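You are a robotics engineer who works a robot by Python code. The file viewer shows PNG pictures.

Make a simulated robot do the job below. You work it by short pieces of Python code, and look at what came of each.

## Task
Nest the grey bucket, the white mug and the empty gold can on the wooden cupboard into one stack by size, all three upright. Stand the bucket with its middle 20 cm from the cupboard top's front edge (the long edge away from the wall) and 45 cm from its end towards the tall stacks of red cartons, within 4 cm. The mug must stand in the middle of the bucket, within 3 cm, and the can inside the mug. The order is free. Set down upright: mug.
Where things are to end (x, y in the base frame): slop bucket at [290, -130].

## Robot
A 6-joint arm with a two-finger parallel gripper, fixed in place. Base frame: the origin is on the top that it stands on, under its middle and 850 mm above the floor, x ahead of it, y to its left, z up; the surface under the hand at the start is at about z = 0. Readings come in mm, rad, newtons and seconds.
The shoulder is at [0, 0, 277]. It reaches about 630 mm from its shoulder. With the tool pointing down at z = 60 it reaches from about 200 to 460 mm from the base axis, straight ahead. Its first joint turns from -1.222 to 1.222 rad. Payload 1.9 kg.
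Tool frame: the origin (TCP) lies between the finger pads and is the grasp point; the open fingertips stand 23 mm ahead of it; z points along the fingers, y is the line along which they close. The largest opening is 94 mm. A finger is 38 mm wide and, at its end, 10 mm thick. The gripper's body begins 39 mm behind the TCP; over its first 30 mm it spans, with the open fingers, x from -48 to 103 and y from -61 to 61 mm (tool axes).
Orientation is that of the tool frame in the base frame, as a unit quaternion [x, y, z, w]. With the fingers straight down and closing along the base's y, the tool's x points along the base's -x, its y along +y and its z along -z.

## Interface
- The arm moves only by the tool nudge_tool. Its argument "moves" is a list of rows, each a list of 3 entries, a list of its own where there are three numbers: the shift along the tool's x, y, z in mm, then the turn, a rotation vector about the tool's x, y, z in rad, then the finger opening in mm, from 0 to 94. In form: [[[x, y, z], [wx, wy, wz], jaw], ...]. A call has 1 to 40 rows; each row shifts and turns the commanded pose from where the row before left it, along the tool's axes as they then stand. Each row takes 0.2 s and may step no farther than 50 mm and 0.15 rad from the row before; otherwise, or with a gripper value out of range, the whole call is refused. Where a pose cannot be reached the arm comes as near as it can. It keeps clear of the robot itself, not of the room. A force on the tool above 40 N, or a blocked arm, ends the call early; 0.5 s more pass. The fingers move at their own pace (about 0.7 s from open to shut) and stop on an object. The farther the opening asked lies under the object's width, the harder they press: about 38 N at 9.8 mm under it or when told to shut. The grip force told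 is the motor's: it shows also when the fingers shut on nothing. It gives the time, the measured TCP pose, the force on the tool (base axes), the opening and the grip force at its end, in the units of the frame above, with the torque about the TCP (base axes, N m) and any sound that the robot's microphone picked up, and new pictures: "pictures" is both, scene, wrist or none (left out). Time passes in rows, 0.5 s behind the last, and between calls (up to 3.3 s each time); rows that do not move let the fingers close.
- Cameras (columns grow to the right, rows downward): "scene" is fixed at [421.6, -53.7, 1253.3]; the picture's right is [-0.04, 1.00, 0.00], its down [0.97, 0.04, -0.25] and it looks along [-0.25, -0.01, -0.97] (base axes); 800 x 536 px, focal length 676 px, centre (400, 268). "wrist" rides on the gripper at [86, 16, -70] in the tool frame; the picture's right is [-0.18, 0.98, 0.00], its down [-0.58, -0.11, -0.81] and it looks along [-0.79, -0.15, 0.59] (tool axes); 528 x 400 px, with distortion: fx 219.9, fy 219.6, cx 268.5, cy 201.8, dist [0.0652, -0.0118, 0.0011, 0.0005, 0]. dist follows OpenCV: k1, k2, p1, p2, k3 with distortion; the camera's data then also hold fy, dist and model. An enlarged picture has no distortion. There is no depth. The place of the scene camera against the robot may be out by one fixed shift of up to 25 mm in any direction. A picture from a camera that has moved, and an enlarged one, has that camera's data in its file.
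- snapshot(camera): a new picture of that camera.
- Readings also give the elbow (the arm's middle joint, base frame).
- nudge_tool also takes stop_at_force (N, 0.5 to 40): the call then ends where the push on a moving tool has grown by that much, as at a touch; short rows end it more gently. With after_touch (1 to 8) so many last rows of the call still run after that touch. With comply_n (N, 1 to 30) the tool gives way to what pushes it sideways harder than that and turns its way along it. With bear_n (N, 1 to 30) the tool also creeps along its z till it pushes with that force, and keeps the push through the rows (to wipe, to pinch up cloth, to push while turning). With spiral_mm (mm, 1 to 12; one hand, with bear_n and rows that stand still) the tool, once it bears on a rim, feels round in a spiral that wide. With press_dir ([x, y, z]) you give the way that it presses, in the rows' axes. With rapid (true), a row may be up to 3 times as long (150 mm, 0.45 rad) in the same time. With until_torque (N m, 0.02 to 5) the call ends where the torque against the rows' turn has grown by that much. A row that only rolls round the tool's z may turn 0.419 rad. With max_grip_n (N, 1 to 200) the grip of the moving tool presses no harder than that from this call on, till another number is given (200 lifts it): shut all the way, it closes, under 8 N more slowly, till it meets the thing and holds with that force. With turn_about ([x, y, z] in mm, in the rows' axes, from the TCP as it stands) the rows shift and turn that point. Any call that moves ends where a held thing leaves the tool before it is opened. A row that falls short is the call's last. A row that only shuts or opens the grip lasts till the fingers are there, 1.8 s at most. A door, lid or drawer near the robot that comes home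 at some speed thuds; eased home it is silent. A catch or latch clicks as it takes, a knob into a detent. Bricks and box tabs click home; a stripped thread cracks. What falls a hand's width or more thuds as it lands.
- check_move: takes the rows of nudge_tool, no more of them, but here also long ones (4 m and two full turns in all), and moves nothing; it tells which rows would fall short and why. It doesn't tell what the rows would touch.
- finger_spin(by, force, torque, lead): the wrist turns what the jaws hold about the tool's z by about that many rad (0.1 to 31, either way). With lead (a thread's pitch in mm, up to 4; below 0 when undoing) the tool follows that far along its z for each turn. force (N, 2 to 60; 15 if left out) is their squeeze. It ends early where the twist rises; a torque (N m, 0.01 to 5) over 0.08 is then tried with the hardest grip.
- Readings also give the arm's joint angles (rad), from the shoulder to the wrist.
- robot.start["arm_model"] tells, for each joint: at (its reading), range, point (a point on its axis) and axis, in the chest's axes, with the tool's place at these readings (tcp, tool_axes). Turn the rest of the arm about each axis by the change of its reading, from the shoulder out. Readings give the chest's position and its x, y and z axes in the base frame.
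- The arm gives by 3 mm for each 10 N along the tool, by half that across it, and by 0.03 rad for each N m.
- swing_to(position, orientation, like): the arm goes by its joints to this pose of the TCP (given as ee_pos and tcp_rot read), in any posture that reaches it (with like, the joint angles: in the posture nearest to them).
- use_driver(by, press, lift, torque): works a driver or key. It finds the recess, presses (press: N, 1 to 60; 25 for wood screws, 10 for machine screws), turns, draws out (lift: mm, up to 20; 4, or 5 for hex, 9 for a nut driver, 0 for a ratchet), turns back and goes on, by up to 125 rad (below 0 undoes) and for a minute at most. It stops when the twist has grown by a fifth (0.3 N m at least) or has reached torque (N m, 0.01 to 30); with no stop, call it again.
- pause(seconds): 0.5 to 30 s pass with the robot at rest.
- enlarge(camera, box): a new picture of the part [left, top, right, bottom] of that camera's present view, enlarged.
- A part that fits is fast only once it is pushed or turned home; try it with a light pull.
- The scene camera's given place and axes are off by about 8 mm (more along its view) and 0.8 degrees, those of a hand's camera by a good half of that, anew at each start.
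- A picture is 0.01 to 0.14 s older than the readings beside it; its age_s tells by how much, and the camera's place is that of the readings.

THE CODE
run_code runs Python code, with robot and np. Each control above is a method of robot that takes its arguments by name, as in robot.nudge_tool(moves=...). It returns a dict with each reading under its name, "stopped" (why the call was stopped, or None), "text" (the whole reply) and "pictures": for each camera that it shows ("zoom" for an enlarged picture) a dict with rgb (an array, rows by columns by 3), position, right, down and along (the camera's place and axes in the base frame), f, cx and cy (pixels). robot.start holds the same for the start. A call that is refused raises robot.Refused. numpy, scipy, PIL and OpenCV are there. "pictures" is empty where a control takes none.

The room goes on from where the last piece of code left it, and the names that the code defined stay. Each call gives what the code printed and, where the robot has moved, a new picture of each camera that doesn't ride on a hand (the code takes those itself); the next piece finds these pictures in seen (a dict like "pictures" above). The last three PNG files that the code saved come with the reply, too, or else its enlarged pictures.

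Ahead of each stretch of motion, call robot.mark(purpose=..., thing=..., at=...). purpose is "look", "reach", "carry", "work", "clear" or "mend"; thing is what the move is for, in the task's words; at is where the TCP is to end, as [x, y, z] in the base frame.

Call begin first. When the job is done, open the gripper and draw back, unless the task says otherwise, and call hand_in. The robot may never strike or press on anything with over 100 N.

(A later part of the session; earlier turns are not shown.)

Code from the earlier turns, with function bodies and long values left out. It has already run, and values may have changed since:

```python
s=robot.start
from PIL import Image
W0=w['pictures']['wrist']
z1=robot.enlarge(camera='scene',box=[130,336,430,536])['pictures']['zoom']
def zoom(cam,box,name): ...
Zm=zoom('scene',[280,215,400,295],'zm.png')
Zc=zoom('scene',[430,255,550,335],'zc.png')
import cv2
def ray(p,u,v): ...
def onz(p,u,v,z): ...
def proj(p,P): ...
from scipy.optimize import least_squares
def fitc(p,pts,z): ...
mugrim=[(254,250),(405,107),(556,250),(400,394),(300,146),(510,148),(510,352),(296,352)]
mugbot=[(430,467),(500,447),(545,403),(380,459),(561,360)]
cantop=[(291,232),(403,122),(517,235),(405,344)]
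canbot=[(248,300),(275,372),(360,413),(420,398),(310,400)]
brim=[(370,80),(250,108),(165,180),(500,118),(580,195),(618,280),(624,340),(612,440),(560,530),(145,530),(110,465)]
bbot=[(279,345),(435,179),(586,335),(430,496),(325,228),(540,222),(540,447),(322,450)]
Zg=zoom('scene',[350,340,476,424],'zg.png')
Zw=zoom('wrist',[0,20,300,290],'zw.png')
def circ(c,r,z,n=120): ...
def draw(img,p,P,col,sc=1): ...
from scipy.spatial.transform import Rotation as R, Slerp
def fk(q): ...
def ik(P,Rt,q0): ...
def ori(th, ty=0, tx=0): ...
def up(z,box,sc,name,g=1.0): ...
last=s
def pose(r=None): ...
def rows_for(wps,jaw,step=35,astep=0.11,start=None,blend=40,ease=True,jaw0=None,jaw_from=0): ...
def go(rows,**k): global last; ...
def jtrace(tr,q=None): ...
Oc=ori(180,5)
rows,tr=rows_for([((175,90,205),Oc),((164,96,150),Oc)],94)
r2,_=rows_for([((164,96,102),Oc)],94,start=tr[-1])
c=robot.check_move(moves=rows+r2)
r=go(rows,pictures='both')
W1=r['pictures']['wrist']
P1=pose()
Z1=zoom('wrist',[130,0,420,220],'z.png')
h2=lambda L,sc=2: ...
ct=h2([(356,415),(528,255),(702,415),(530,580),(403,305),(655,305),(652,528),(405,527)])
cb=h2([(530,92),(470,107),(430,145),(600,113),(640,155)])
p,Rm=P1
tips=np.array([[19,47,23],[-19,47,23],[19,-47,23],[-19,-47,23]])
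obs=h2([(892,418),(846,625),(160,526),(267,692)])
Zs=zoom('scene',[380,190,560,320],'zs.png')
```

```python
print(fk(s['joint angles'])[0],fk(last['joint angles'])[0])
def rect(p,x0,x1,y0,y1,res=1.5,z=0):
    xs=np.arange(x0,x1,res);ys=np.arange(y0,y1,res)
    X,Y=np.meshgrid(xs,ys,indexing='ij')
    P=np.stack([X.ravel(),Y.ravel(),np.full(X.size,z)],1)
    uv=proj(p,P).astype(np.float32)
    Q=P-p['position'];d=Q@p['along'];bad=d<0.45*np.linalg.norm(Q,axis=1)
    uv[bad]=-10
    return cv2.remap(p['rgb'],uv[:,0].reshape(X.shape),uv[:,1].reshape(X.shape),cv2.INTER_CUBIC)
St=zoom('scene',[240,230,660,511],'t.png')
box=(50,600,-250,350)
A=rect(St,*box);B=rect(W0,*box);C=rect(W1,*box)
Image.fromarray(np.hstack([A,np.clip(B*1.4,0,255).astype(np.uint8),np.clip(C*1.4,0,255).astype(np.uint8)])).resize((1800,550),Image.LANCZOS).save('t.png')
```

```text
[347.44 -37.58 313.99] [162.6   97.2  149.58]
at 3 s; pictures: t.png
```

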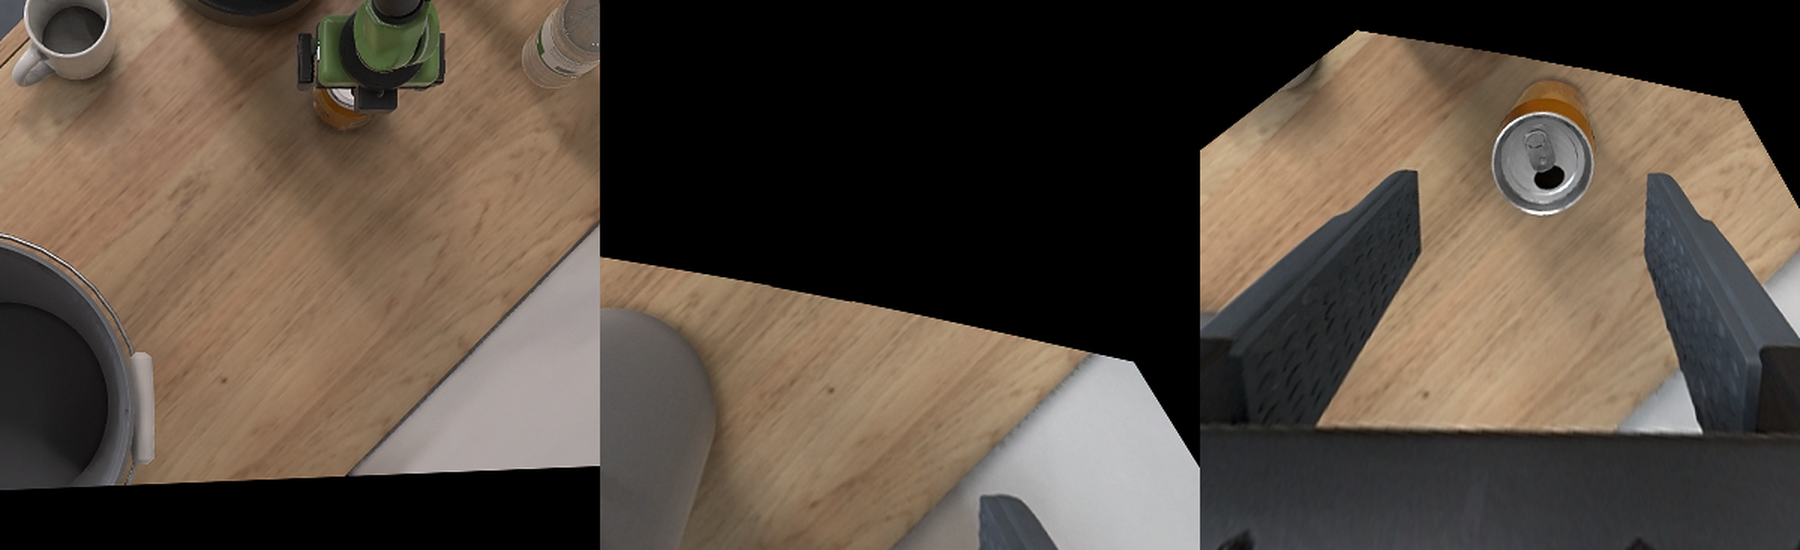

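```python
def hp(a):
    g=cv2.cvtColor(a,cv2.COLOR_RGB2GRAY).astype(np.float32)+5
    return cv2.GaussianBlur(g,(0,0),1.0)/cv2.GaussianBlur(g,(0,0),5)
def wood(a):
    a=a.astype(float)+1
    m=(a[...,0]/a[...,2]>1.25)&(a[...,0]/a[...,2]<2.2)&(a[...,0]>35)
    return cv2.erode(m.astype(np.uint8),np.ones((7,7)))
def matches(pa,pb,box,res=1.5,hs=16,sr=16,stride=14):
    A=rect(pa,*box,res);B=rect(pb,*box,res);a=hp(A);b=hp(B);ma=wood(A);mb=wood(B);out=[]
    for i in range(hs+sr,a.shape[0]-hs-sr,stride):
        for j in range(hs+sr,a.shape[1]-hs-sr,stride):
            if mb[i-hs:i+hs+1,j-hs:j+hs+1].mean()<.99: continue
            c=cv2.matchTemplate(a[i-hs-sr:i+hs+sr+1,j-hs-sr:j+hs+sr+1],b[i-hs:i+hs+1,j-hs:j+hs+1],cv2.TM_CCOEFF_NORMED)
            k,l=np.unravel_index(c.argmax(),c.shape)
            if c[k,l]<.6 or min(k,l)==0 or max(k,l)==2*sr: continue
            ii,jj=i+k-sr,j+l-sr
            if ma[ii-hs:ii+hs+1,jj-hs:jj+hs+1].mean()<.99: continue
            dk=.5*(c[k-1,l]-c[k+1,l])/(c[k-1,l]-2*c[k,l]+c[k+1,l]);dl=.5*(c[k,l-1]-c[k,l+1])/(c[k,l-1]-2*c[k,l]+c[k,l+1])
            Pa=np.array([box[0]+(ii+dk)*res,box[2]+(jj+dl)*res,0]);Pb=np.array([box[0]+i*res,box[2]+j*res,0])
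            out.append((proj(pa,Pa)[0],proj(pb,Pb)[0],Pb,Pb-Pa))
    return out
M0=matches(St,W0,box);M1=matches(St,W1,box)
for M in (M0,M1): print(len(M),np.median([m[3] for m in M],0),np.std([m[3] for m in M],0))
# tool->camera rotation as given
Rc_tool=R.from_quat(s['tcp_rot']).as_matrix().T@np.stack([W0['right'],W0['down'],W0['along']],1)
def corr(p,x):
    q=dict(p);Rc=np.stack([p['right'],p['down'],p['along']],1)
    q['position']=np.array(p['position'])+Rc@x[:3]
    Rc=Rc@R.from_rotvec(x[3:6]/1000).as_matrix()
    q['right'],q['down'],q['along']=Rc.T;return q
def onzs(p,uv,z): return np.array([onz(p,u,v,z) for u,v in uv])
def cres(p,pts,c,r,z): return np.linalg.norm(onzs(p,pts,z)[:,:2]-c,axis=1)-r
Zt=dict(Z1);Zt['position']=np.array([86,16,-70.]);Zt['right'],Zt['down'],Zt['along']=Rc_tool.T
basebot=[(66,125),(95,205),(160,268),(255,294),(330,280)]
basetop=[(67,70),(80,135),(125,208),(190,250),(260,262),(340,246),(410,195),(445,130),(453,85)]
PAIRS=[(St,W0,M0),(St,W1,M1)]
def resid(x):
    xs,xw=x[:6],x[6:12];out=[xs[:3]/[12,12,18],xs[3:]/14,xw[:3]/4,xw[3:]/8]
    for pa,pb,M in PAIRS:
        a=onzs(corr(pa,xs),[m[0] for m in M],0);b=onzs(corr(pb,xw),[m[1] for m in M],0)
        out.append((a-b)[:,:2].ravel()/(1.0*np.sqrt(len(M)/6)))
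    c=x[12:16]
    out+= [cres(corr(Zc,xs),cantop,c[:2],c[2],c[3])/.5,cres(corr(Z1,xw),ct,c[:2],c[2],c[3])/.6]
    out+= [cres(corr(Zs,xs),basebot,[0,0],x[16],0)/1.5,cres(corr(Zs,xs),basetop,[0,0],x[16]-1,x[17])/1.5]
    out.append((onz(corr(Zg,xs),402,261,365)[:2]-[347.5,-37.6])/1.2)
    T=onzs(corr(Zt,xw),obs,x[18])
    out.append(np.array([T[:,0].mean()/.7,T[:,1].mean()/.5,((T[0,1]+T[1,1]-T[2,1]-T[3,1])/2-95)/1,(x[18]-22.5)/1.5]))
    return np.concatenate(out)
x0=np.r_[np.zeros(12),160,99,29.5,95,91,30,23]
sol=least_squares(resid,x0,loss='soft_l1');X=sol.x
print(X[:6],X[6:12],X[12:],sol.cost)
print(np.sqrt(np.diag(np.linalg.inv(sol.jac.T@sol.jac))))
print(onzs(corr(Zt,X[6:12]),obs,X[18]))
XS,XW=X[:6],X[6:12]
for z in (90,95,100): print('mug',z,fitc(corr(Zm,XS),mugrim,z))
print(fitc(corr(Zm,XS),mugbot,2),'canbot',fitc(corr(Zc,XS),canbot,6),fitc(corr(Z1,XW),cb,6))
```

```text
49 [10.65  7.33  0.  ] [1.86 1.85 0.  ]
121 [13.55  4.69  0.  ] [2.95 1.79 0.  ]
[ 1.44  3.97  5.09 -5.69  1.22  5.76] [-2.39 -1.12  5.17  2.13 -2.49 -9.07] [160.81  97.41  29.83  90.7   88.24  51.2   22.03] 14.280296591127424
[4.27 4.29 3.47 3.72 3.63 3.02 0.74 0.95 0.73 3.48 4.13 1.8  0.82 0.5  0.21 1.05 0.68 3.86 0.9 ]
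[[ 18.32  47.45  22.03]
 [-18.08  47.34  22.03]
 [ 18.44 -47.57  22.03]
 [-18.37 -48.07  22.03]]
mug 90 (array([ 101.6, -169.1,   40. ]), np.float64(0.5))
mug 95 (array([ 103. , -168.6,   39.9]), np.float64(0.5))
mug 100 (array([ 104.4, -168.1,   39.7]), np.float64(0.5))
(array([ 103. , -169.1,   38. ]), np.float64(0.1)) canbot (array([162.2,  96. ,  31.5]), np.float64(0.0)) (array([159.4,  97.3,  31.3]), np.float64(0.2))
at 3 s; pictures: none, as the robot has not moved
```

```python
def campose(p):
    Rc=np.stack([p['right'],p['down'],p['along']],1);Rm=R.from_matrix(Rc@Rc_tool.T).as_matrix()
    return np.array(p['position'])-Rm@np.array([86,16,-70.]),Rm
p,Rm=pose()
rows,tr=rows_for([(p+[-1,-.3,-48],Rm)],80,step=18)
rows.append([[0,0,0],[0,0,0],0])
robot.mark(purpose='reach',thing='gold can',at=[162,97,102])
r=go(rows,max_grip_n=10,pictures='both')
W2=r['pictures']['wrist'];print(campose(W2)[0],fk(last['joint angles'])[0])
Z2=zoom('wrist',[130,60,420,280],'z.png')
_=up(Z2,[0,0,528,400],2,'z.png',1.3)
```

```text
time: 6.4
ee_pos: [162.0, 95.1, 101.4]
tcp_rot: [0.001, 0.999, 0.002, -0.044]
wrist_force: [0.3, 0.8, 2.0]
ft_torque: [-0.08, -0.03, 0.04]
opening: 61.7
grasp_force: 9.8
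joint angles: [-0.496, 0.635, 0.0, 2.491, 0.429, 0.117, 0.009]
 stopped: None
[161.48  95.41 101.06] [161.19  95.77 101.91]
at 6 s; pictures: scene, z.png
```

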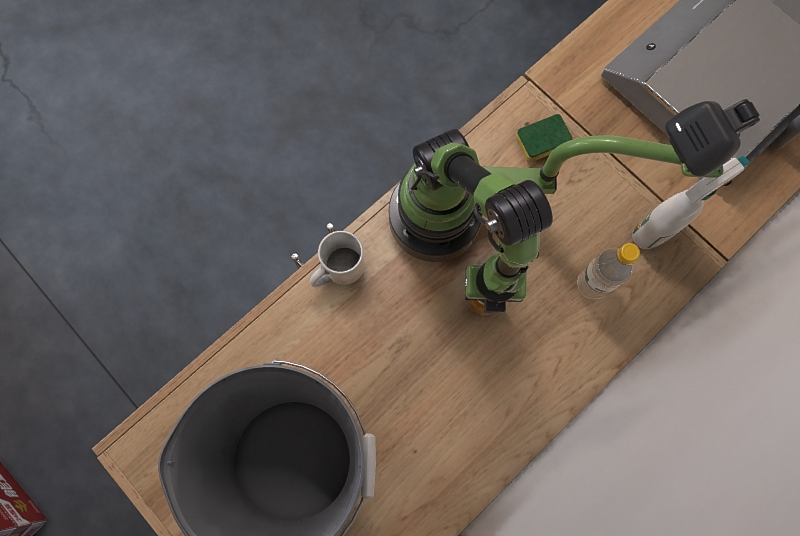

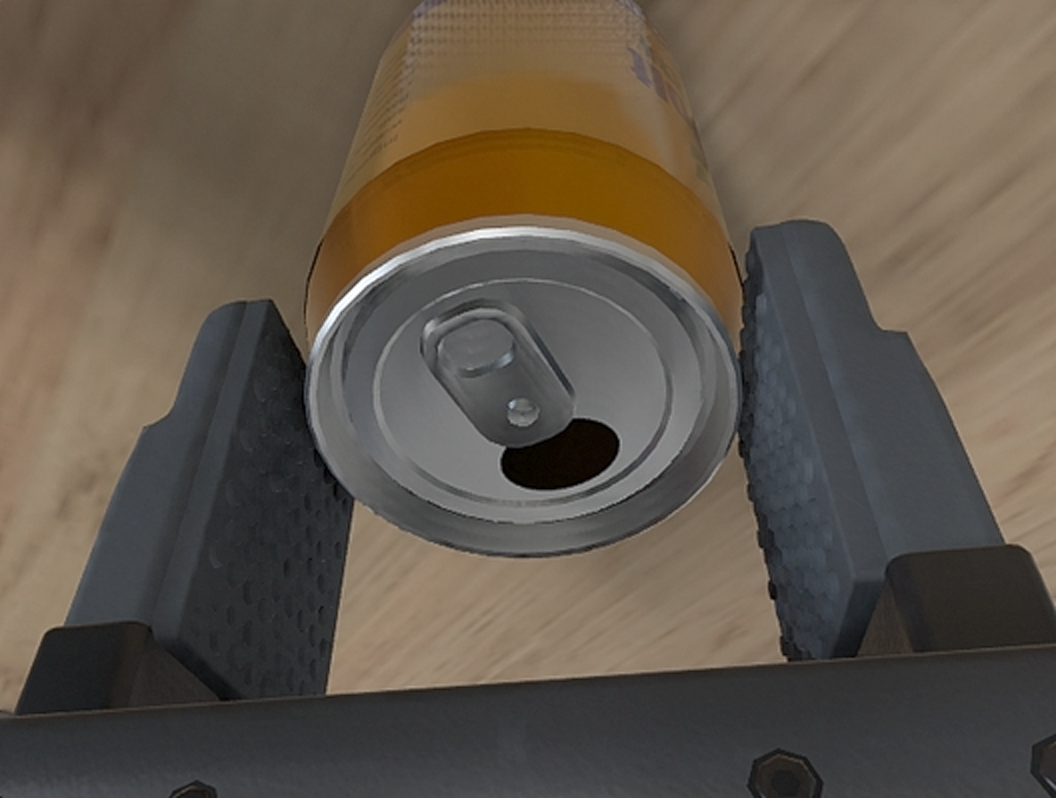

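```python
ct2=h2([(305,390),(520,214),(742,385),(530,557),(370,268),(680,268),(680,505),(370,510)])
for z in (88,90,92,94): print(z,fitc(corr(Z2,XW),ct2,z))
Pg,Rg=campose(W2)
p,Rm=pose()
wps=[(p+[2,0,55],Rm),((203,15,200),Rm),((185,-90,222),Rm),((135,-152,222),Rm),((104,-168.7,212),Rm)]
rows,tr=rows_for(wps,0,step=32,blend=35)
r2,tr2=rows_for([((104,-168.7,119),Rm)],0,start=tr[-1],step=15)
c=robot.check_move(moves=rows+r2);print(len(rows),c['text'])
jtrace(tr+tr2)
if 'every row' in c['text']:
    robot.mark(purpose='carry',thing='gold can',at=[104,-169,120])
    r=go(rows,pictures='both')
    W3=r['pictures']['wrist'];print(campose(W3)[0],fk(last['joint angles'])[0])
    Image.fromarray(W3['rgb']).resize((1056,800),Image.LANCZOS).save('w.png')
    Z3=zoom('wrist',[130,0,420,220],'z.png')
    _=up(Z3,[0,0,528,400],2,'z.png',1.3)
    Zm3=zoom('scene',[280,205,400,295],'zm.png')
```

```text
88 (array([161.8,  94.6,  31. ]), np.float64(0.6))
90 (array([160. ,  94.9,  30.3]), np.float64(0.6))
92 (array([158.2,  95.2,  29.5]), np.float64(0.6))
94 (array([156.4,  95.6,  28.8]), np.float64(0.6))
15 every row is in reach
[162.  95. 110.] [-0.49  0.6   0.    2.49  0.29  0.16  0.13] 0.0
[163.  95. 130.] [-0.49  0.5   0.    2.48  0.11  0.28  0.24] 0.0
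[168.  86. 154.] [-0.44  0.38  0.    2.46  0.    0.44  0.22] 0.0
[178.  67. 171.] [-0.33  0.31  0.    2.43 -0.07  0.56  0.13] 0.0
[189.  43. 185.] [-0.2   0.27  0.    2.39 -0.13  0.66  0.  ] 0.0
[197.  17. 196.] [-0.08  0.24  0.    2.34 -0.18  0.75 -0.13] 0.0
[198. -10. 205.] [ 0.05  0.21  0.    2.32 -0.21  0.81 -0.26] 0.0
[194. -39. 211.] [ 0.19  0.19  0.    2.32 -0.24  0.84 -0.39] 0.0
[188. -68. 217.] [ 0.33  0.18  0.    2.29 -0.27  0.88 -0.53] 0.0
[178. -95. 221.] [ 0.46  0.17  0.    2.28 -0.29  0.9  -0.66] 0.0
[ 161. -119.  222.] [ 0.6   0.16  0.    2.29 -0.3   0.9  -0.78] 0.0
[ 141. -142.  221.] [ 0.74  0.16  0.    2.3  -0.31  0.88 -0.91] 0.0
[ 123. -158.  218.] [ 0.86  0.16  0.    2.31 -0.32  0.85 -1.01] 0.0
[ 109. -166.  214.] [ 0.93  0.17  0.    2.33 -0.32  0.82 -1.06] 0.0
[ 104. -169.  212.] [ 0.96  0.17  0.    2.34 -0.32  0.8  -1.08] 0.0
[ 104. -169.  208.] [ 0.96  0.18  0.    2.35 -0.31  0.78 -1.07] 0.0
[ 104. -169.  198.] [ 0.96  0.22  0.    2.37 -0.31  0.71 -1.04] 0.0
[ 104. -169.  184.] [ 0.96  0.27  0.    2.39 -0.3   0.62 -1.  ] 0.0
[ 104. -169.  170.] [ 0.96  0.33  0.    2.42 -0.29  0.53 -0.95] 0.0
[ 104. -169.  156.] [ 0.96  0.39  0.    2.43 -0.3   0.44 -0.89] 0.0
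[ 104. -169.  142.] [ 0.96  0.45  0.    2.45 -0.32  0.35 -0.82] 0.0
[ 104. -169.  129.] [ 0.96  0.51  0.    2.45 -0.36  0.28 -0.74] 0.0
[ 104. -169.  122.] [ 0.96  0.54  0.    2.46 -0.41  0.24 -0.68] 0.0
[ 104. -169.  119.] [ 0.96  0.56  0.    2.46 -0.43  0.22 -0.65] 0.0
time: 9.9
ee_pos: [105.2, -166.5, 212.1]
tcp_rot: [0.0, 0.999, 0.0, -0.043]
wrist_force: [0.8, 0.0, -0.9]
ft_torque: [-0.01, 0.0, -0.03]
opening: 61.4
grasp_force: 8.0
joint angles: [0.953, 0.164, 0.0, 2.346, -0.319, 0.798, -1.073]
 stopped: None
[ 104.04 -166.83  211.76] [ 104.31 -167.05  212.13]
at 10 s; pictures: scene, w.png, z.png, zm.png
```

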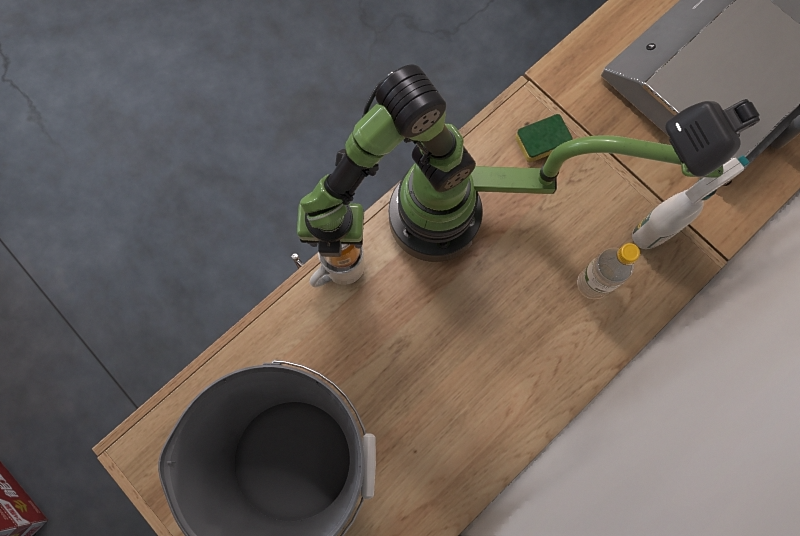

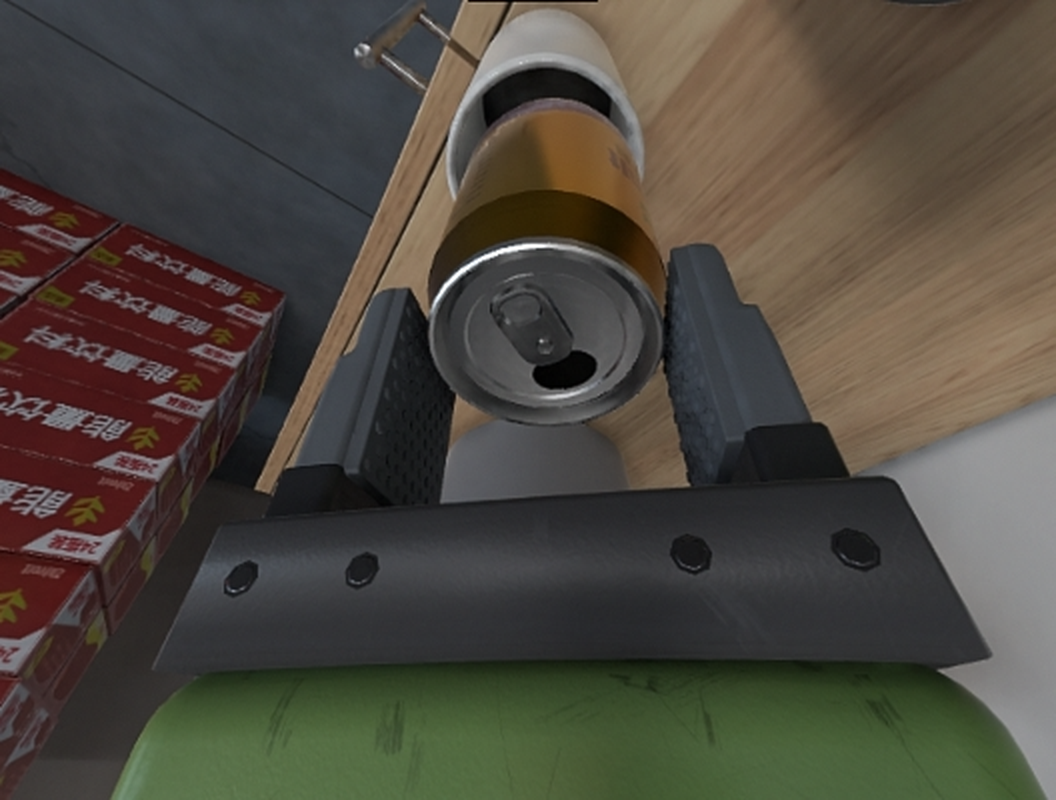

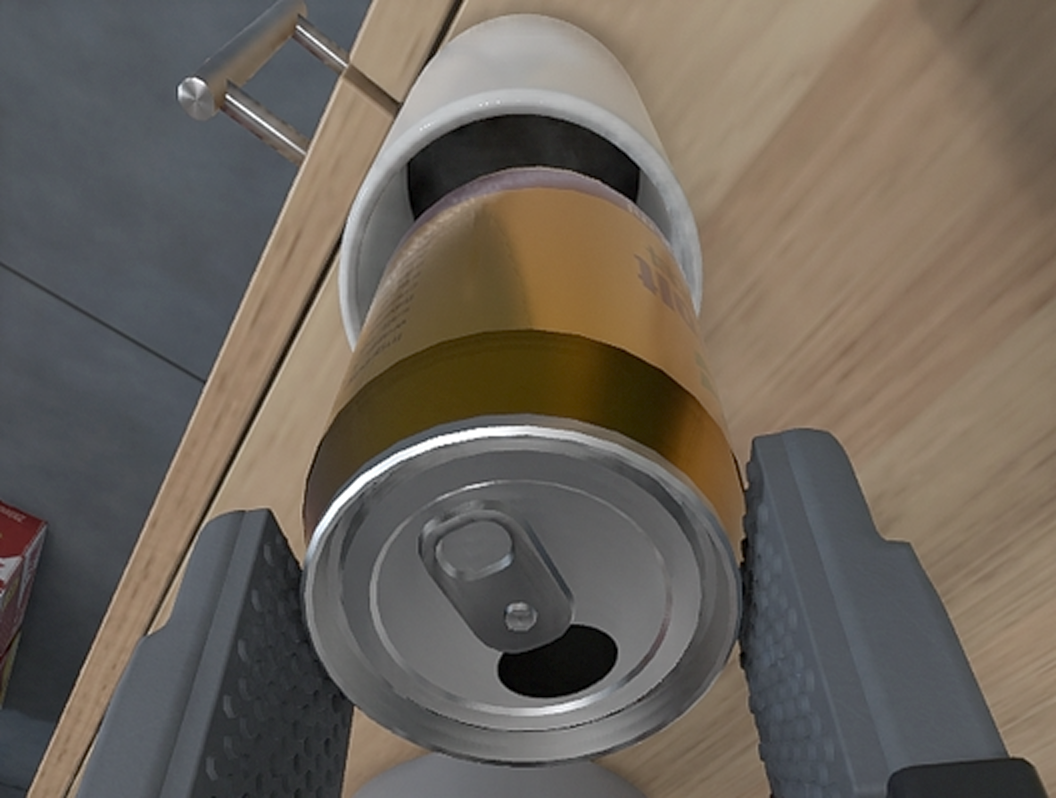

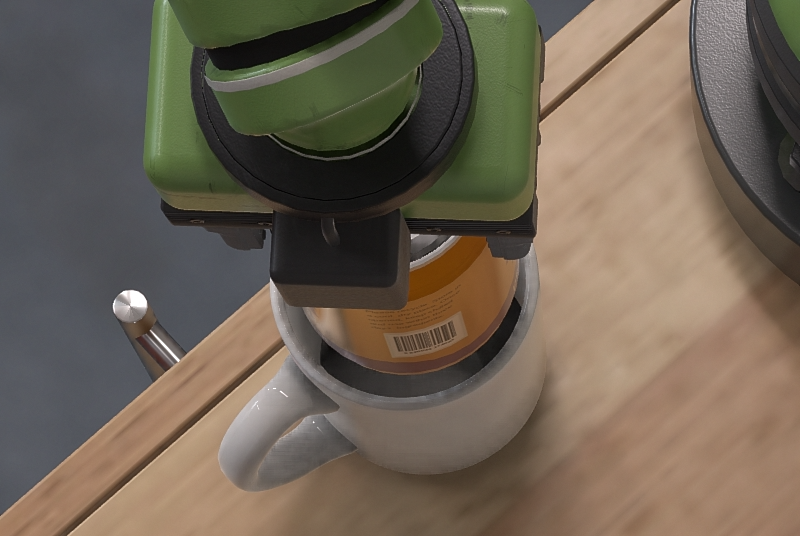

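```python
mr=h2([(338,275),(350,205),(395,135),(460,97),(520,88),(600,105),(660,155),(695,220),(703,280),(345,325)])
mb=h2([(530,14),(480,22),(445,45),(580,25),(615,55)])
cb3=h2([(535,166),(470,182),(420,215),(600,181),(650,217)])
Z3c=corr(Z3,XW);Zm3c=corr(Zm3,XS)
for z in (88,91,94,97): print('mug',z,fitc(Z3c,mr,z),fitc(corr(Zm,XS),mugrim,z))
print('mugbot',fitc(Z3c,mb,2))
def fitr(p,pts,z,r):
    P=onzs(p,pts,z)[:,:2];c0=fitc(p,pts,z)[0][:2]
    q=least_squares(lambda a:np.linalg.norm(P-a,axis=1)-r,c0);return q.x.round(1),np.abs(q.fun).max().round(1)
cbs=[(305,310),(330,348),(370,370),(405,375),(450,366),(490,338),(513,300)]
for z in (114,117,120):
    for rr in (31.5,32): print('can bottom',z,rr,fitr(Z3c,cb3,z,rr),fitr(Zm3c,cbs,z,rr))
print(fitc(Zm3c,cbs,117))
ct3=h2([(302,592),(520,415),(740,590),(525,767)])
print('cantop',fitc(Z3c,ct3,202))
```

```text
mug 88 (array([ 104.8, -169.5,   41.4]), np.float64(0.4)) (array([ 101. , -169.3,   40.1]), np.float64(0.5))
mug 91 (array([ 103.6, -169.3,   40.8]), np.float64(0.4)) (array([ 101.9, -169. ,   40. ]), np.float64(0.5))
mug 94 (array([ 102.4, -169.1,   40.2]), np.float64(0.4)) (array([ 102.7, -168.7,   39.9]), np.float64(0.5))
mug 97 (array([ 101.2, -168.8,   39.5]), np.float64(0.4)) (array([ 103.5, -168.4,   39.8]), np.float64(0.5))
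mugbot (array([ 103.1, -169. ,   38.5]), np.float64(0.3))
can bottom 114 31.5 (array([ 101.9, -166. ]), np.float64(0.3)) (array([ 105.4, -165.8]), np.float64(0.6))
can bottom 114 32 (array([ 102.4, -166.1]), np.float64(0.2)) (array([ 104.8, -165.8]), np.float64(0.3))
can bottom 117 31.5 (array([ 101.2, -165.9]), np.float64(0.2)) (array([ 106.2, -165.5]), np.float64(0.6))
can bottom 117 32 (array([ 101.7, -166. ]), np.float64(0.2)) (array([ 105.6, -165.5]), np.float64(0.3))
can bottom 120 31.5 (array([ 100.5, -165.8]), np.float64(0.2)) (array([ 106.9, -165.2]), np.float64(0.5))
can bottom 120 32 (array([ 101. , -165.9]), np.float64(0.2)) (array([ 106.3, -165.2]), np.float64(0.3))
(array([ 105.1, -165.6,   32.4]), np.float64(0.3))
cantop (array([ 100.6, -167.2,   29.6]), np.float64(0.8))
at 10 s; pictures: none, as the robot has not moved
```

```python
p,Rm=pose()
rows,tr=rows_for([(p+[-.2,-2.7,-8],Rm),(p+[0.3,-2.5,-92.5],Rm)],0,step=10,blend=3)
robot.mark(purpose='carry',thing='gold can',at=[104,-169,120])
r=go(rows,stop_at_force=4,pictures='both')
W4=r['pictures']['wrist'];print(campose(W4)[0],fk(last['joint angles'])[0])
Z4=zoom('wrist',[130,20,420,240],'z.png')
_=up(Z4,[0,0,528,400],2,'z.png',1.3)
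```

```text
time: 14.3
ee_pos: [104.9, -170.2, 119.2]
tcp_rot: [0.001, 0.999, -0.001, -0.043]
wrist_force: [-0.5, 0.0, -0.2]
ft_torque: [-0.01, 0.02, 0.0]
opening: 61.3
grasp_force: 8.0
joint angles: [0.955, 0.553, 0.0, 2.449, -0.424, 0.234, -0.653]
 stopped: None
[ 106.02 -170.28  119.76] [ 105.7  -170.16  120.33]
at 14 s; pictures: scene, z.png
```

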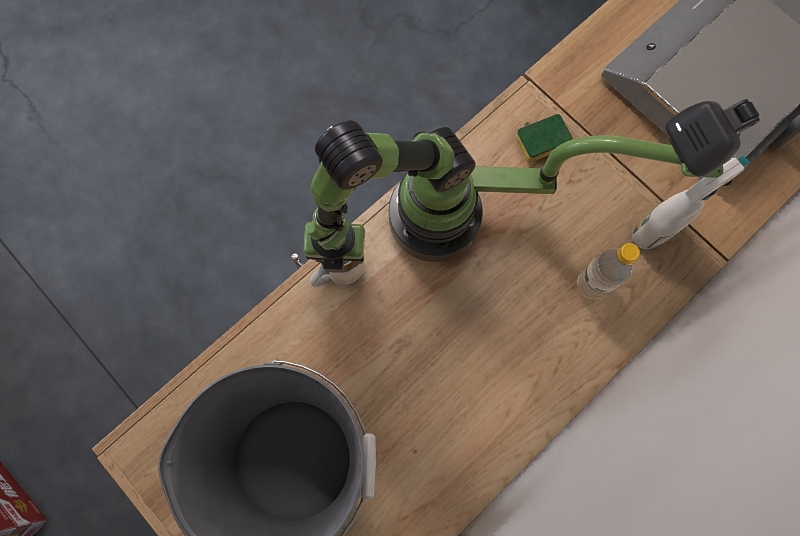

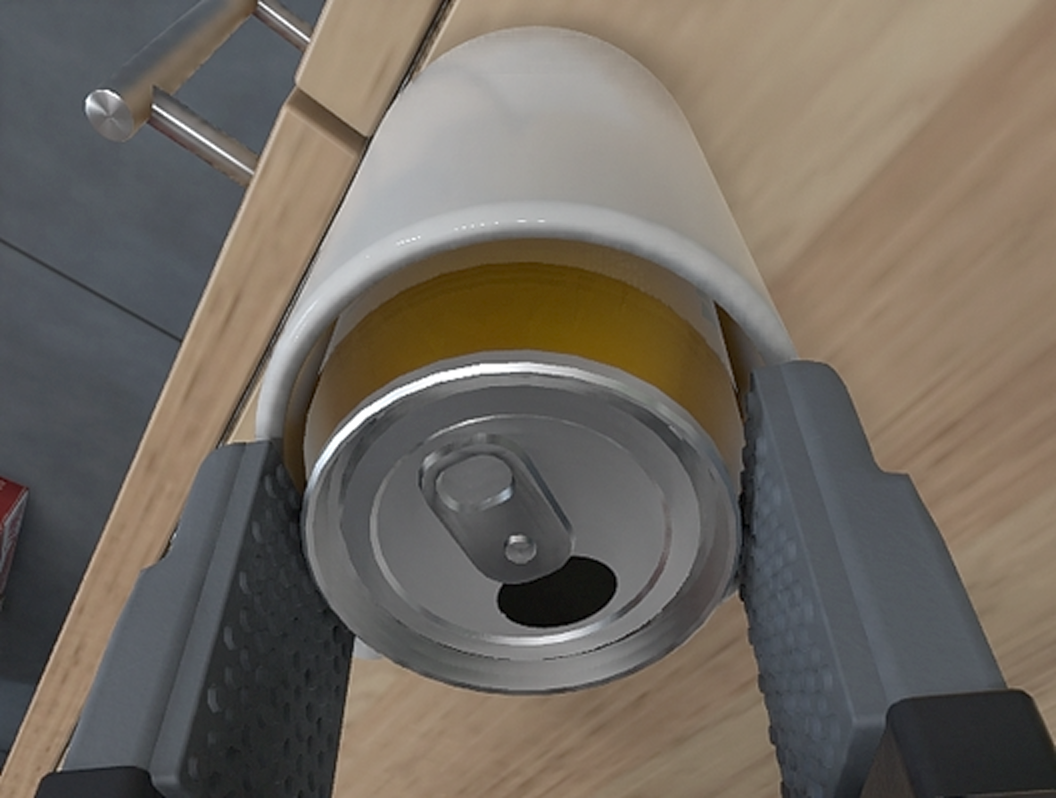

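```python
z1c=corr(z1,XS);Zwc=corr(Zw,XW)
for z in (250,255,260,265): 
    print(z,'outer',fitc(z1c,brim,z),'wrist inner',fitc(Zwc,h2([(0,474),(130,481),(260,502),(400,540),(500,577),(0,845),(150,890),(320,925),(800,745),(835,800)],2.5),z))
print('bot in',fitc(z1c,bbot,5),'bot out',fitc(Zwc,h2([(460,107),(520,93),(600,100),(700,140),(770,200),(820,290)],2.5),0))
cB=fitc(z1c,brim,260)[0][:2]
for nm,uv,z in [('rib',(253,120),235),('rib2',(497,127),235),('ear l',(356,78),245),('ear r',(400,77),245),('wire',(380,71),235),('spout',(76,350),260),('h1',(640,263),220),('h2',(635,437),220)]:
    P=onz(z1c,*uv,z)[:2]-cB;print(nm,np.linalg.norm(P).round(1),np.degrees(np.arctan2(P[1],P[0])).round(1)%360)
Ze=zoom('scene',[195,345,315,425],'ze.png');_=up(Ze,[0,0,800,536],1.5,'ze.png',1.6)
def rimpose(c,a,side,tilt,z,r=136):
    u=np.array([np.cos(np.radians(a)),np.sin(np.radians(a))])
    best=None
    for sg in (1,-1):
        O=ori(a+90*side,0,sg*tilt)
        if O[:2,2]@u<=0: best=O
    return np.r_[np.array(c)+r*u,z],best
for side in (-1,1):
    q=last['joint angles'];print('side',side)
    P,O=rimpose(cB,196,side,8,243);Pp=P-O[:,2]*55
    P2,O2=rimpose((302,-124),176,side,8,243)
    rows,tr=rows_for([(pose()[0]+[0,0,70],pose()[1]),(Pp+[-60,20,5],O),(Pp,O),(P,O),(P+[0,0,25],O),(P2+[0,0,25],O2),(P2,O2)],50,step=45,blend=10)
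    print(robot.check_move(moves=rows)['text']);jtrace(tr[::2])
```

```text
250 outer (array([ 463.1, -242.5,  141.1]), np.float64(1.6)) wrist inner (array([ 486.8, -273.6,  156.3]), np.float64(8.2))
255 outer (array([ 462.9, -241.6,  140.4]), np.float64(1.6)) wrist inner (array([ 478.2, -263.9,  150.2]), np.float64(7.9))
260 outer (array([ 462.7, -240.6,  139.7]), np.float64(1.6)) wrist inner (array([ 469.5, -254.2,  144.2]), np.float64(7.6))
265 outer (array([ 462.5, -239.7,  139. ]), np.float64(1.6)) wrist inner (array([ 460.9, -244.6,  138.1]), np.float64(7.2))
bot in (array([ 462.6, -241.8,  101.3]), np.float64(0.8)) bot out (array([ 459. , -236.9,   99.8]), np.float64(1.0))
rib 139.6 212.2
rib2 133.9 152.7
ear l 143.3 186.8
ear r 143.9 177.1
wire 147.8 182.3
spout 149.3 272.5
h1 151.6 108.7
h2 151.2 73.5
side -1
every row is in reach
[ 105. -170.  132.] [ 0.96  0.5   0.    2.45 -0.36  0.29 -0.75] 0.0
[ 110. -173.  193.] [ 0.95  0.25  0.    2.35 -0.29  0.69 -0.99] 0.0
[ 137. -188.  212.] [ 0.93  0.27  0.    2.17 -0.26  0.87 -0.87] 0.0
[ 163. -203.  231.] [ 0.91  0.31  0.    2.   -0.25  1.03 -0.72] 0.0
[ 190. -218.  250.] [ 0.89  0.36  0.    1.81 -0.26  1.18 -0.55] 0.0
[ 217. -233.  269.] [ 0.87  0.42  0.    1.62 -0.27  1.31 -0.37] 0.0
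[ 243. -248.  287.] [ 0.85  0.49  0.    1.4  -0.3   1.45 -0.19] 0.0
[ 282. -266.  301.] [ 0.81  0.63  0.    1.08 -0.36  1.64 -0.03] 0.0
[ 330. -279.  254.] [ 0.75  0.89  0.    0.8  -0.37  1.65  0.03] 0.0
[ 294. -241.  268.] [ 0.74  0.61  0.    1.29 -0.27  1.38  0.2 ] 0.0
[ 231. -178.  268.] [ 0.71  0.26  0.    1.87 -0.17  1.07  0.43] 0.0
[ 172. -120.  268.] [ 0.67 -0.04  0.    2.26 -0.14  0.95  0.63] 0.0
[ 166. -115.  243.] [ 0.67 -0.01  0.    2.37 -0.08  0.78  0.68] 0.0
side 1
would fall short: row 19, 20 (row 19: joint 6 at its end (1 is at the shoulder); short by 7.0 mm and 0.07 rad; another posture of the arm reaches the last pose)
[ 105. -170.  132.] [ 0.96  0.5   0.    2.45 -0.36  0.29 -0.75] 0.0
[ 109. -172.  192.] [ 0.95  0.25  0.    2.36 -0.3   0.67 -1.05] 0.0
[ 127. -183.  205.] [ 0.92  0.25  0.    2.27 -0.29  0.75 -1.29] 0.0
[ 146. -193.  218.] [ 0.89  0.25  0.    2.16 -0.28  0.84 -1.54] 0.0
[ 165. -204.  232.] [ 0.88  0.27  0.    2.05 -0.28  0.92 -1.79] 0.0
[ 184. -215.  245.] [ 0.86  0.3   0.    1.93 -0.27  1.01 -2.04] 0.0
[ 202. -225.  258.] [ 0.85  0.34  0.    1.8  -0.27  1.11 -2.3 ] 0.0
[ 221. -236.  272.] [ 0.85  0.39  0.    1.65 -0.27  1.22 -2.56] 0.0
[ 240. -246.  285.] [ 0.84  0.45  0.    1.48 -0.29  1.35 -2.82] 0.0
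[ 259. -257.  298.] [ 0.83  0.53  0.    1.28 -0.32  1.51 -3.09] 0.0
[ 321. -279.  296.] [ 0.76  0.87  0.    0.64 -0.49  1.9  -3.22] 0.0
[ 327. -273.  268.] [ 0.74  0.85  0.    0.83 -0.38  1.67 -3.1 ] 0.0
[ 263. -210.  268.] [ 0.73  0.43  0.    1.6  -0.21  1.2  -2.82] 0.0
[ 199. -147.  268.] [ 0.7   0.1   0.    2.09 -0.14  0.99 -2.6 ] 0.0
[ 166. -115.  252.] [ 0.67 -0.03  0.    2.34 -0.1   0.84 -2.47] 0.0
at 14 s; pictures: scene, ze.png
```

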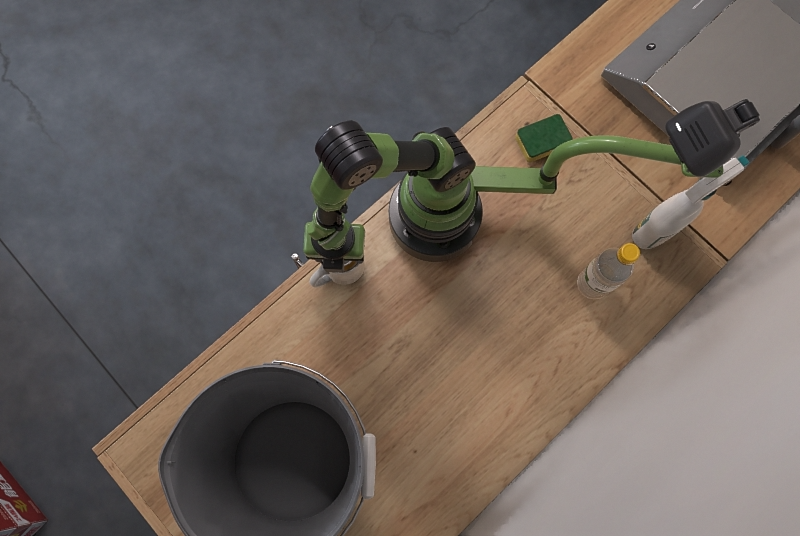

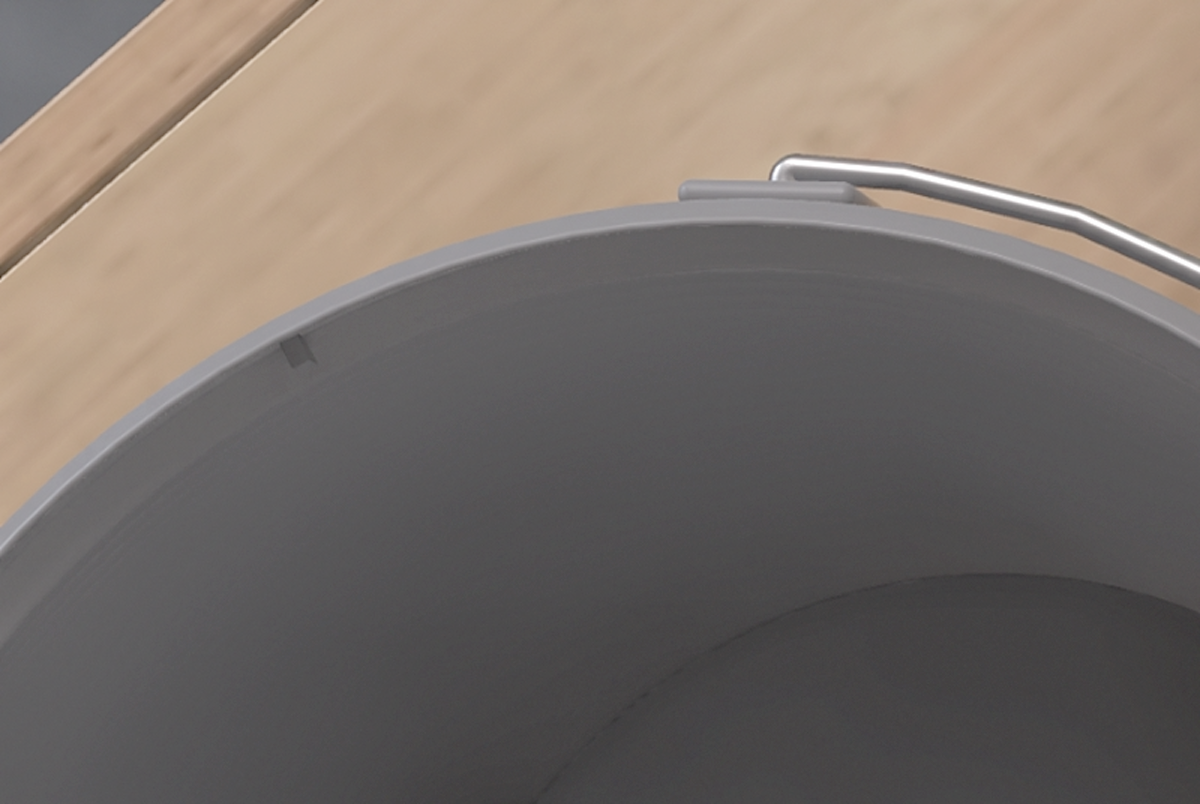

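```python
cB=np.array([462.6,-240.5])
def rimpose2(c,a,z,r=136,tilt=8,ty=-8):
    P,O=rimpose(c,a,-1,tilt,z,r);return P,O@R.from_rotvec([0,np.radians(ty),0]).as_matrix()
P,O=rimpose2(cB,199.5,243,134);Pp=P-O[:,2]*63
p,Rm=pose()
rel=[[[0,0,0],[0,0,0],72]]
rows,tr=rows_for([(p+[0,0,75],Rm),(Pp+[-75,30,6],O),(Pp,O)],50,step=36,blend=40,jaw0=72,jaw_from=.3)
c=robot.check_move(moves=rel+rows);print(c['text'],Pp);jtrace(tr)
if 'every row' in c['text']:
    robot.mark(purpose='clear',thing='gold can',at=p.round().tolist())
    r=go(rel,pictures='wrist')
    Z5=zoom('wrist',[130,20,420,240],'z.png');_=up(Z5,[0,0,528,400],2,'z.png',1.3)
    robot.mark(purpose='reach',thing='grey bucket',at=P.round().tolist())
    r=go(rows,pictures='both')
    W6=r['pictures']['wrist'];print(campose(W6)[0],fk(last['joint angles'])[0])
    _=up(W6,[0,0,528,400],2,'w.png',1.4)
    Zm6=zoom('scene',[280,215,400,295],'zm.png')
```

```text
every row is in reach [ 325.17 -279.86  304.78]
[ 105. -170.  129.] [ 0.96  0.51  0.    2.45 -0.38  0.28 -0.73] 0.0
[ 105. -170.  152.] [ 0.96  0.4   0.    2.43 -0.31  0.42 -0.87] 0.0
[ 107. -172.  182.] [ 0.96  0.29  0.    2.38 -0.29  0.6  -0.97] 0.0
[ 115. -176.  201.] [ 0.95  0.24  0.    2.32 -0.28  0.74 -0.98] 0.0
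[ 126. -182.  211.] [ 0.94  0.23  0.    2.24 -0.26  0.81 -0.93] 0.0
[ 139. -189.  221.] [ 0.93  0.23  0.    2.17 -0.24  0.88 -0.86] 0.0
[ 151. -195.  231.] [ 0.92  0.24  0.    2.1  -0.23  0.94 -0.79] 0.0
[ 163. -202.  241.] [ 0.91  0.25  0.    2.03 -0.23  0.99 -0.7 ] 0.0
[ 175. -208.  250.] [ 0.9   0.26  0.    1.96 -0.23  1.04 -0.62] 0.0
[ 187. -215.  260.] [ 0.89  0.28  0.    1.88 -0.23  1.09 -0.52] 0.0
[ 199. -222.  270.] [ 0.88  0.29  0.    1.81 -0.23  1.13 -0.42] 0.0
[ 211. -228.  279.] [ 0.86  0.31  0.    1.73 -0.24  1.17 -0.32] 0.0
[ 223. -235.  289.] [ 0.85  0.33  0.    1.65 -0.25  1.22 -0.22] 0.0
[ 235. -242.  299.] [ 0.84  0.36  0.    1.56 -0.26  1.26 -0.11] 0.0
[ 251. -249.  306.] [ 0.82  0.4   0.    1.45 -0.29  1.31 -0.02] 0.0
[ 275. -260.  308.] [ 0.79  0.5   0.    1.29 -0.32  1.38  0.04] 0.0
[ 302. -270.  307.] [ 0.76  0.62  0.    1.08 -0.37  1.49  0.04] 0.0
[ 319. -277.  305.] [ 0.74  0.72  0.    0.91 -0.41  1.59  0.02] 0.0
[ 325. -280.  305.] [ 0.73  0.76  0.    0.83 -0.43  1.63  0.01] 0.0
time: 14.9
ee_pos: [104.8, -170.1, 119.1]
tcp_rot: [0.001, 0.999, -0.001, -0.043]
wrist_force: [0.0, 0.2, 0.4]
mean force: [0.14, -0.12, -0.03]
ft_torque: [0.0, -0.01, -0.01]
opening: 72.2
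grasp_force: 0.0
joint angles: [0.955, 0.553, 0.0, 2.449, -0.424, 0.234, -0.651]
 stopped: None
time: 19.3
ee_pos: [324.1, -277.2, 307.4]
tcp_rot: [0.579, 0.81, 0.019, 0.096]
wrist_force: [-0.1, -0.4, 0.6]
ft_torque: [0.04, 0.02, -0.01]
opening: 51.8
grasp_force: 0.1
joint angles: [0.731, 0.75, 0.0, 0.836, -0.431, 1.637, 0.01]
 stopped: None
[ 324.01 -277.88  304.83] [ 324.56 -277.92  306.59]
at 19 s; pictures: scene, z.png, w.png, zm.png
```

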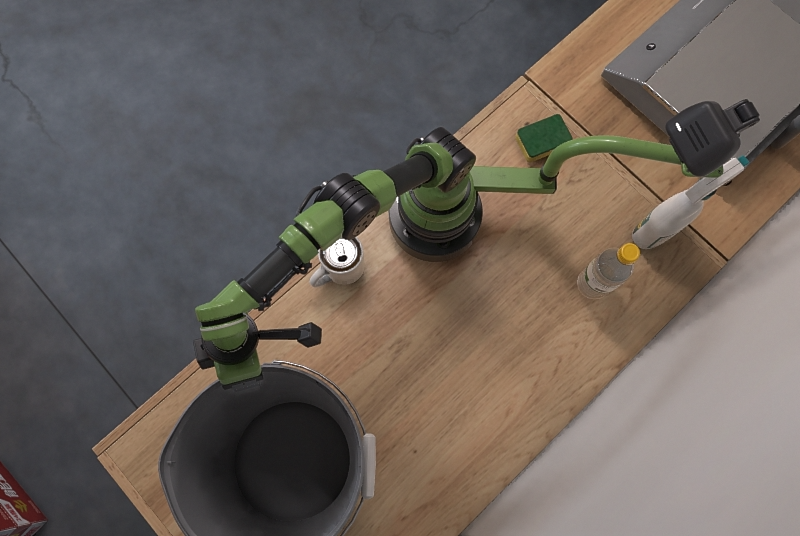

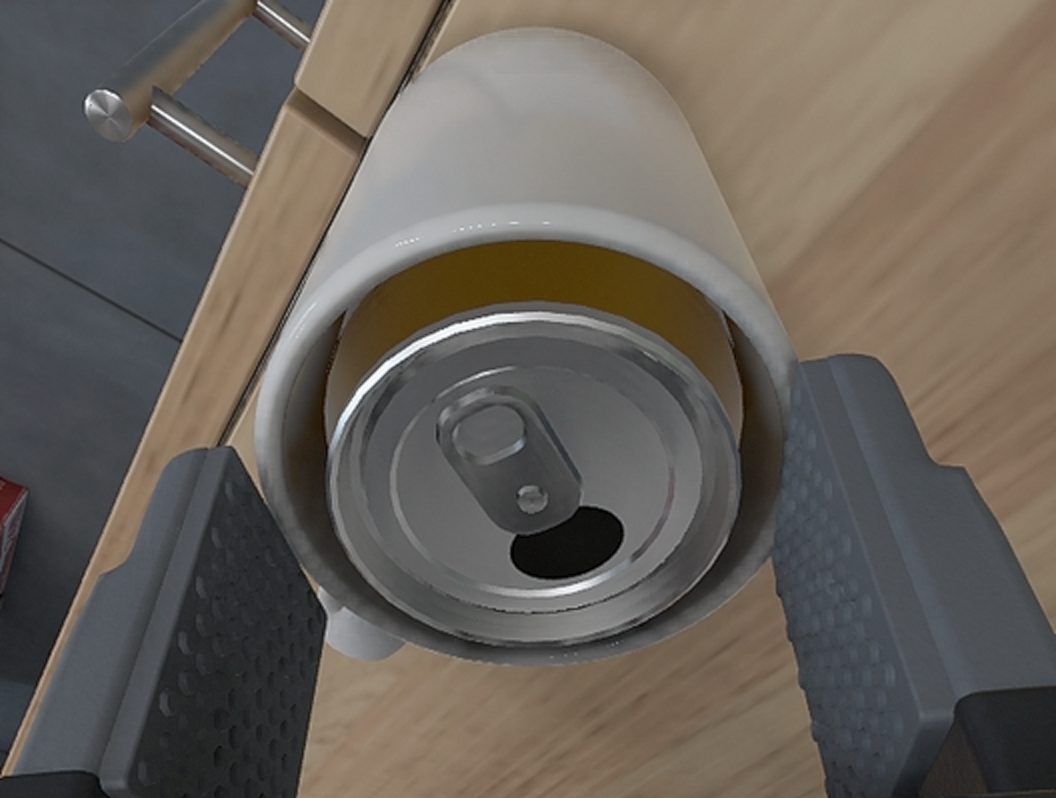

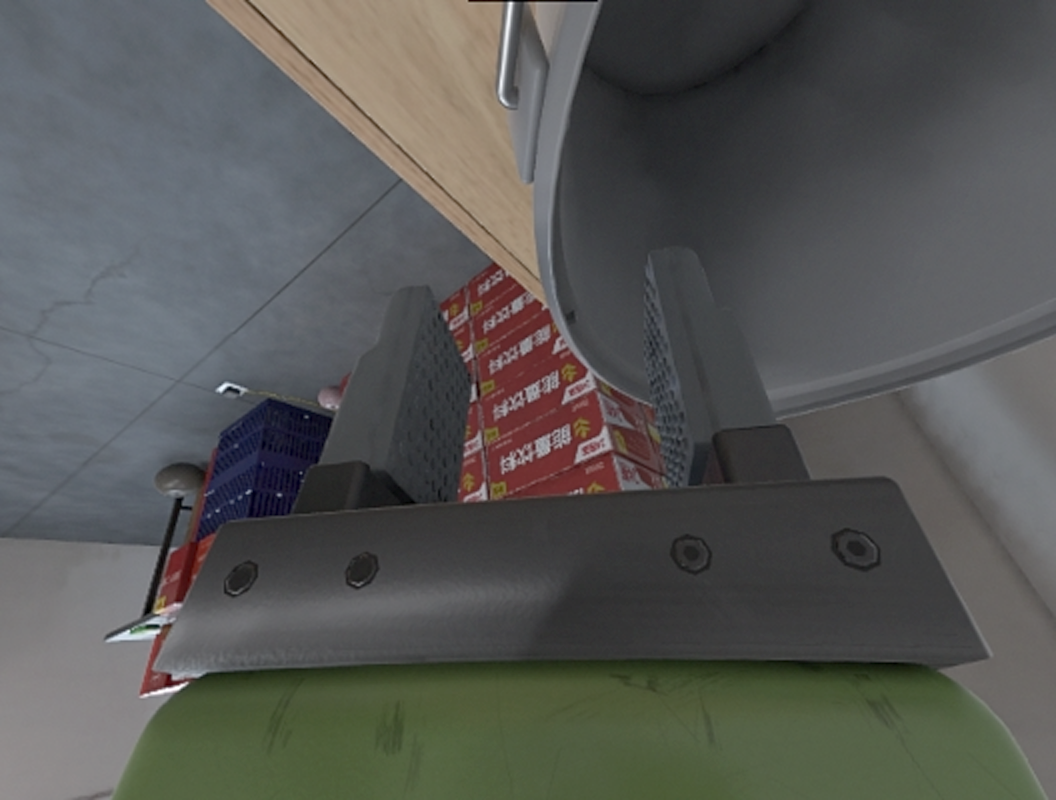

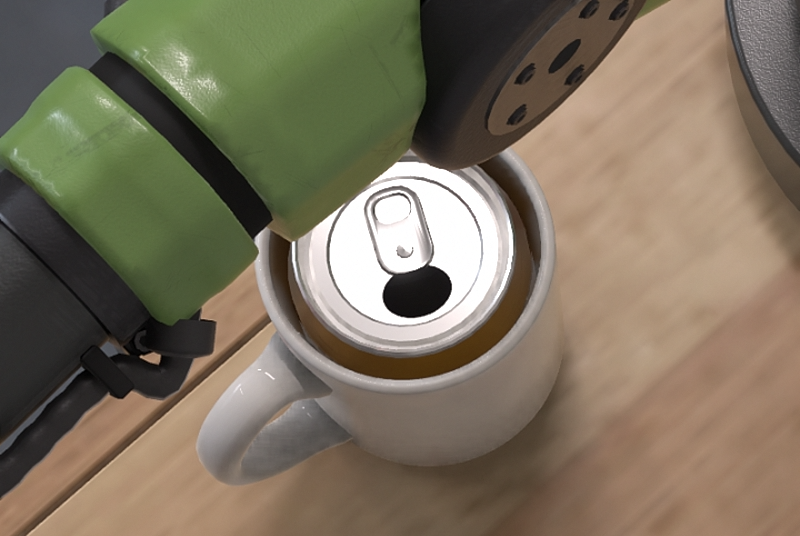

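```python
W6c=corr(W6,XW)
rin=h2([(597,2),(580,60),(563,130),(553,200),(552,260),(562,315),(590,368),(630,397),(790,417),(900,389),(1000,354),(1054,333)])
for z in (255,258,261,264,267,270):
    Q=onzs(W6c,rin,z)[:,:2]-cB
    print(z,np.linalg.norm(Q,axis=1).round(1))
print(np.degrees(np.arctan2(Q[:,1],Q[:,0])).round()%360)
Zec=corr(Ze,XS)
for z in (260,265):
    print('scene inner',np.linalg.norm(onzs(Zec,h2([(0,553),(300,333),(520,248),(730,222),(1000,258),(1195,345)],1.5),z)[:,:2]-cB,axis=1))
    print('w0 inner',np.linalg.norm(onzs(Zwc,h2([(0,474),(130,481),(260,502),(400,540),(500,577),(0,845),(150,890),(320,925),(800,745),(835,800)],2.5),z)[:,:2]-cB,axis=1))
def tri(rs):
    A=np.zeros((3,3));b=np.zeros(3)
    for o,d in rs: M=np.eye(3)-np.outer(d,d);A+=M;b+=M@o
    P=np.linalg.solve(A,b);return P,[np.linalg.norm(np.cross(P-o,d)).round(1) for o,d in rs]
print('wire bend',tri([ray(W6c,253,50),ray(Zec,788/1.5,166/1.5)]),'ear corner',tri([ray(W6c,263,90),ray(Zec,683/1.5,186/1.5)]),'rib',tri([ray(W6c,285,158),ray(Zec,298/1.5,352/1.5)]))
Zh=zoom('scene',[185,285,335,395],'zh.png')
im=up(Zh,[0,0,800,536],1.5,'zh.png',1.5)
p,Rm=campose(W6);Zhc=corr(Zh,XS)
for rr,col in ((100,(0,255,0)),(110,(255,255,0)),(120,(255,0,0))):
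    draw(im,Zhc,p+circ((0,0),rr,-75,300)@Rm.T,col,1.5)
Image.fromarray(im).save('zh.png')
Z6=zoom('wrist',[180,0,400,200],'z.png');_=up(Z6,[0,0,528,400],2,'z.png',1.4)
```

```text
255 [132.2 132.3 132.7 133.4 134.6 136.7 141.1 144.9 164.4 161.8 159.  158.6]
258 [133.3 133.3 133.6 134.  134.9 136.2 139.5 142.  157.2 153.4 150.1 149.5]
261 [134.3 134.3 134.4 134.6 135.1 135.9 138.  139.2 150.2 145.1 141.1 140.3]
264 [135.4 135.3 135.3 135.3 135.4 135.6 136.6 136.6 143.2 136.8 132.2 131.2]
267 [136.5 136.3 136.2 136.  135.8 135.5 135.4 134.2 136.5 128.6 123.3 122. ]
270 [137.5 137.3 137.2 136.7 136.2 135.4 134.3 132.  129.9 120.6 114.5 112.9]
[170. 173. 178. 185. 192. 201. 216. 230. 276. 298. 316. 324.]
scene inner [138.26 137.03 137.37 137.16 137.   136.26]
w0 inner [131.78 131.44 131.07 129.98 128.79 165.01 160.64 151.66 132.62 132.88]
scene inner [136.94 136.03 136.61 136.62 136.72 136.17]
w0 inner [136.06 136.86 137.26 136.72 135.72 148.99 142.81 132.98 137.09 135.33]
wire bend (array([ 316.6 , -241.37,  250.92]), [np.float64(0.4), np.float64(0.4)]) ear corner (array([ 321.33, -254.56,  259.3 ]), [np.float64(0.9), np.float64(0.9)]) rib (array([ 346.56, -310.09,  252.7 ]), [np.float64(0.8), np.float64(0.8)])
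at 19 s; pictures: zh.png, z.png
```

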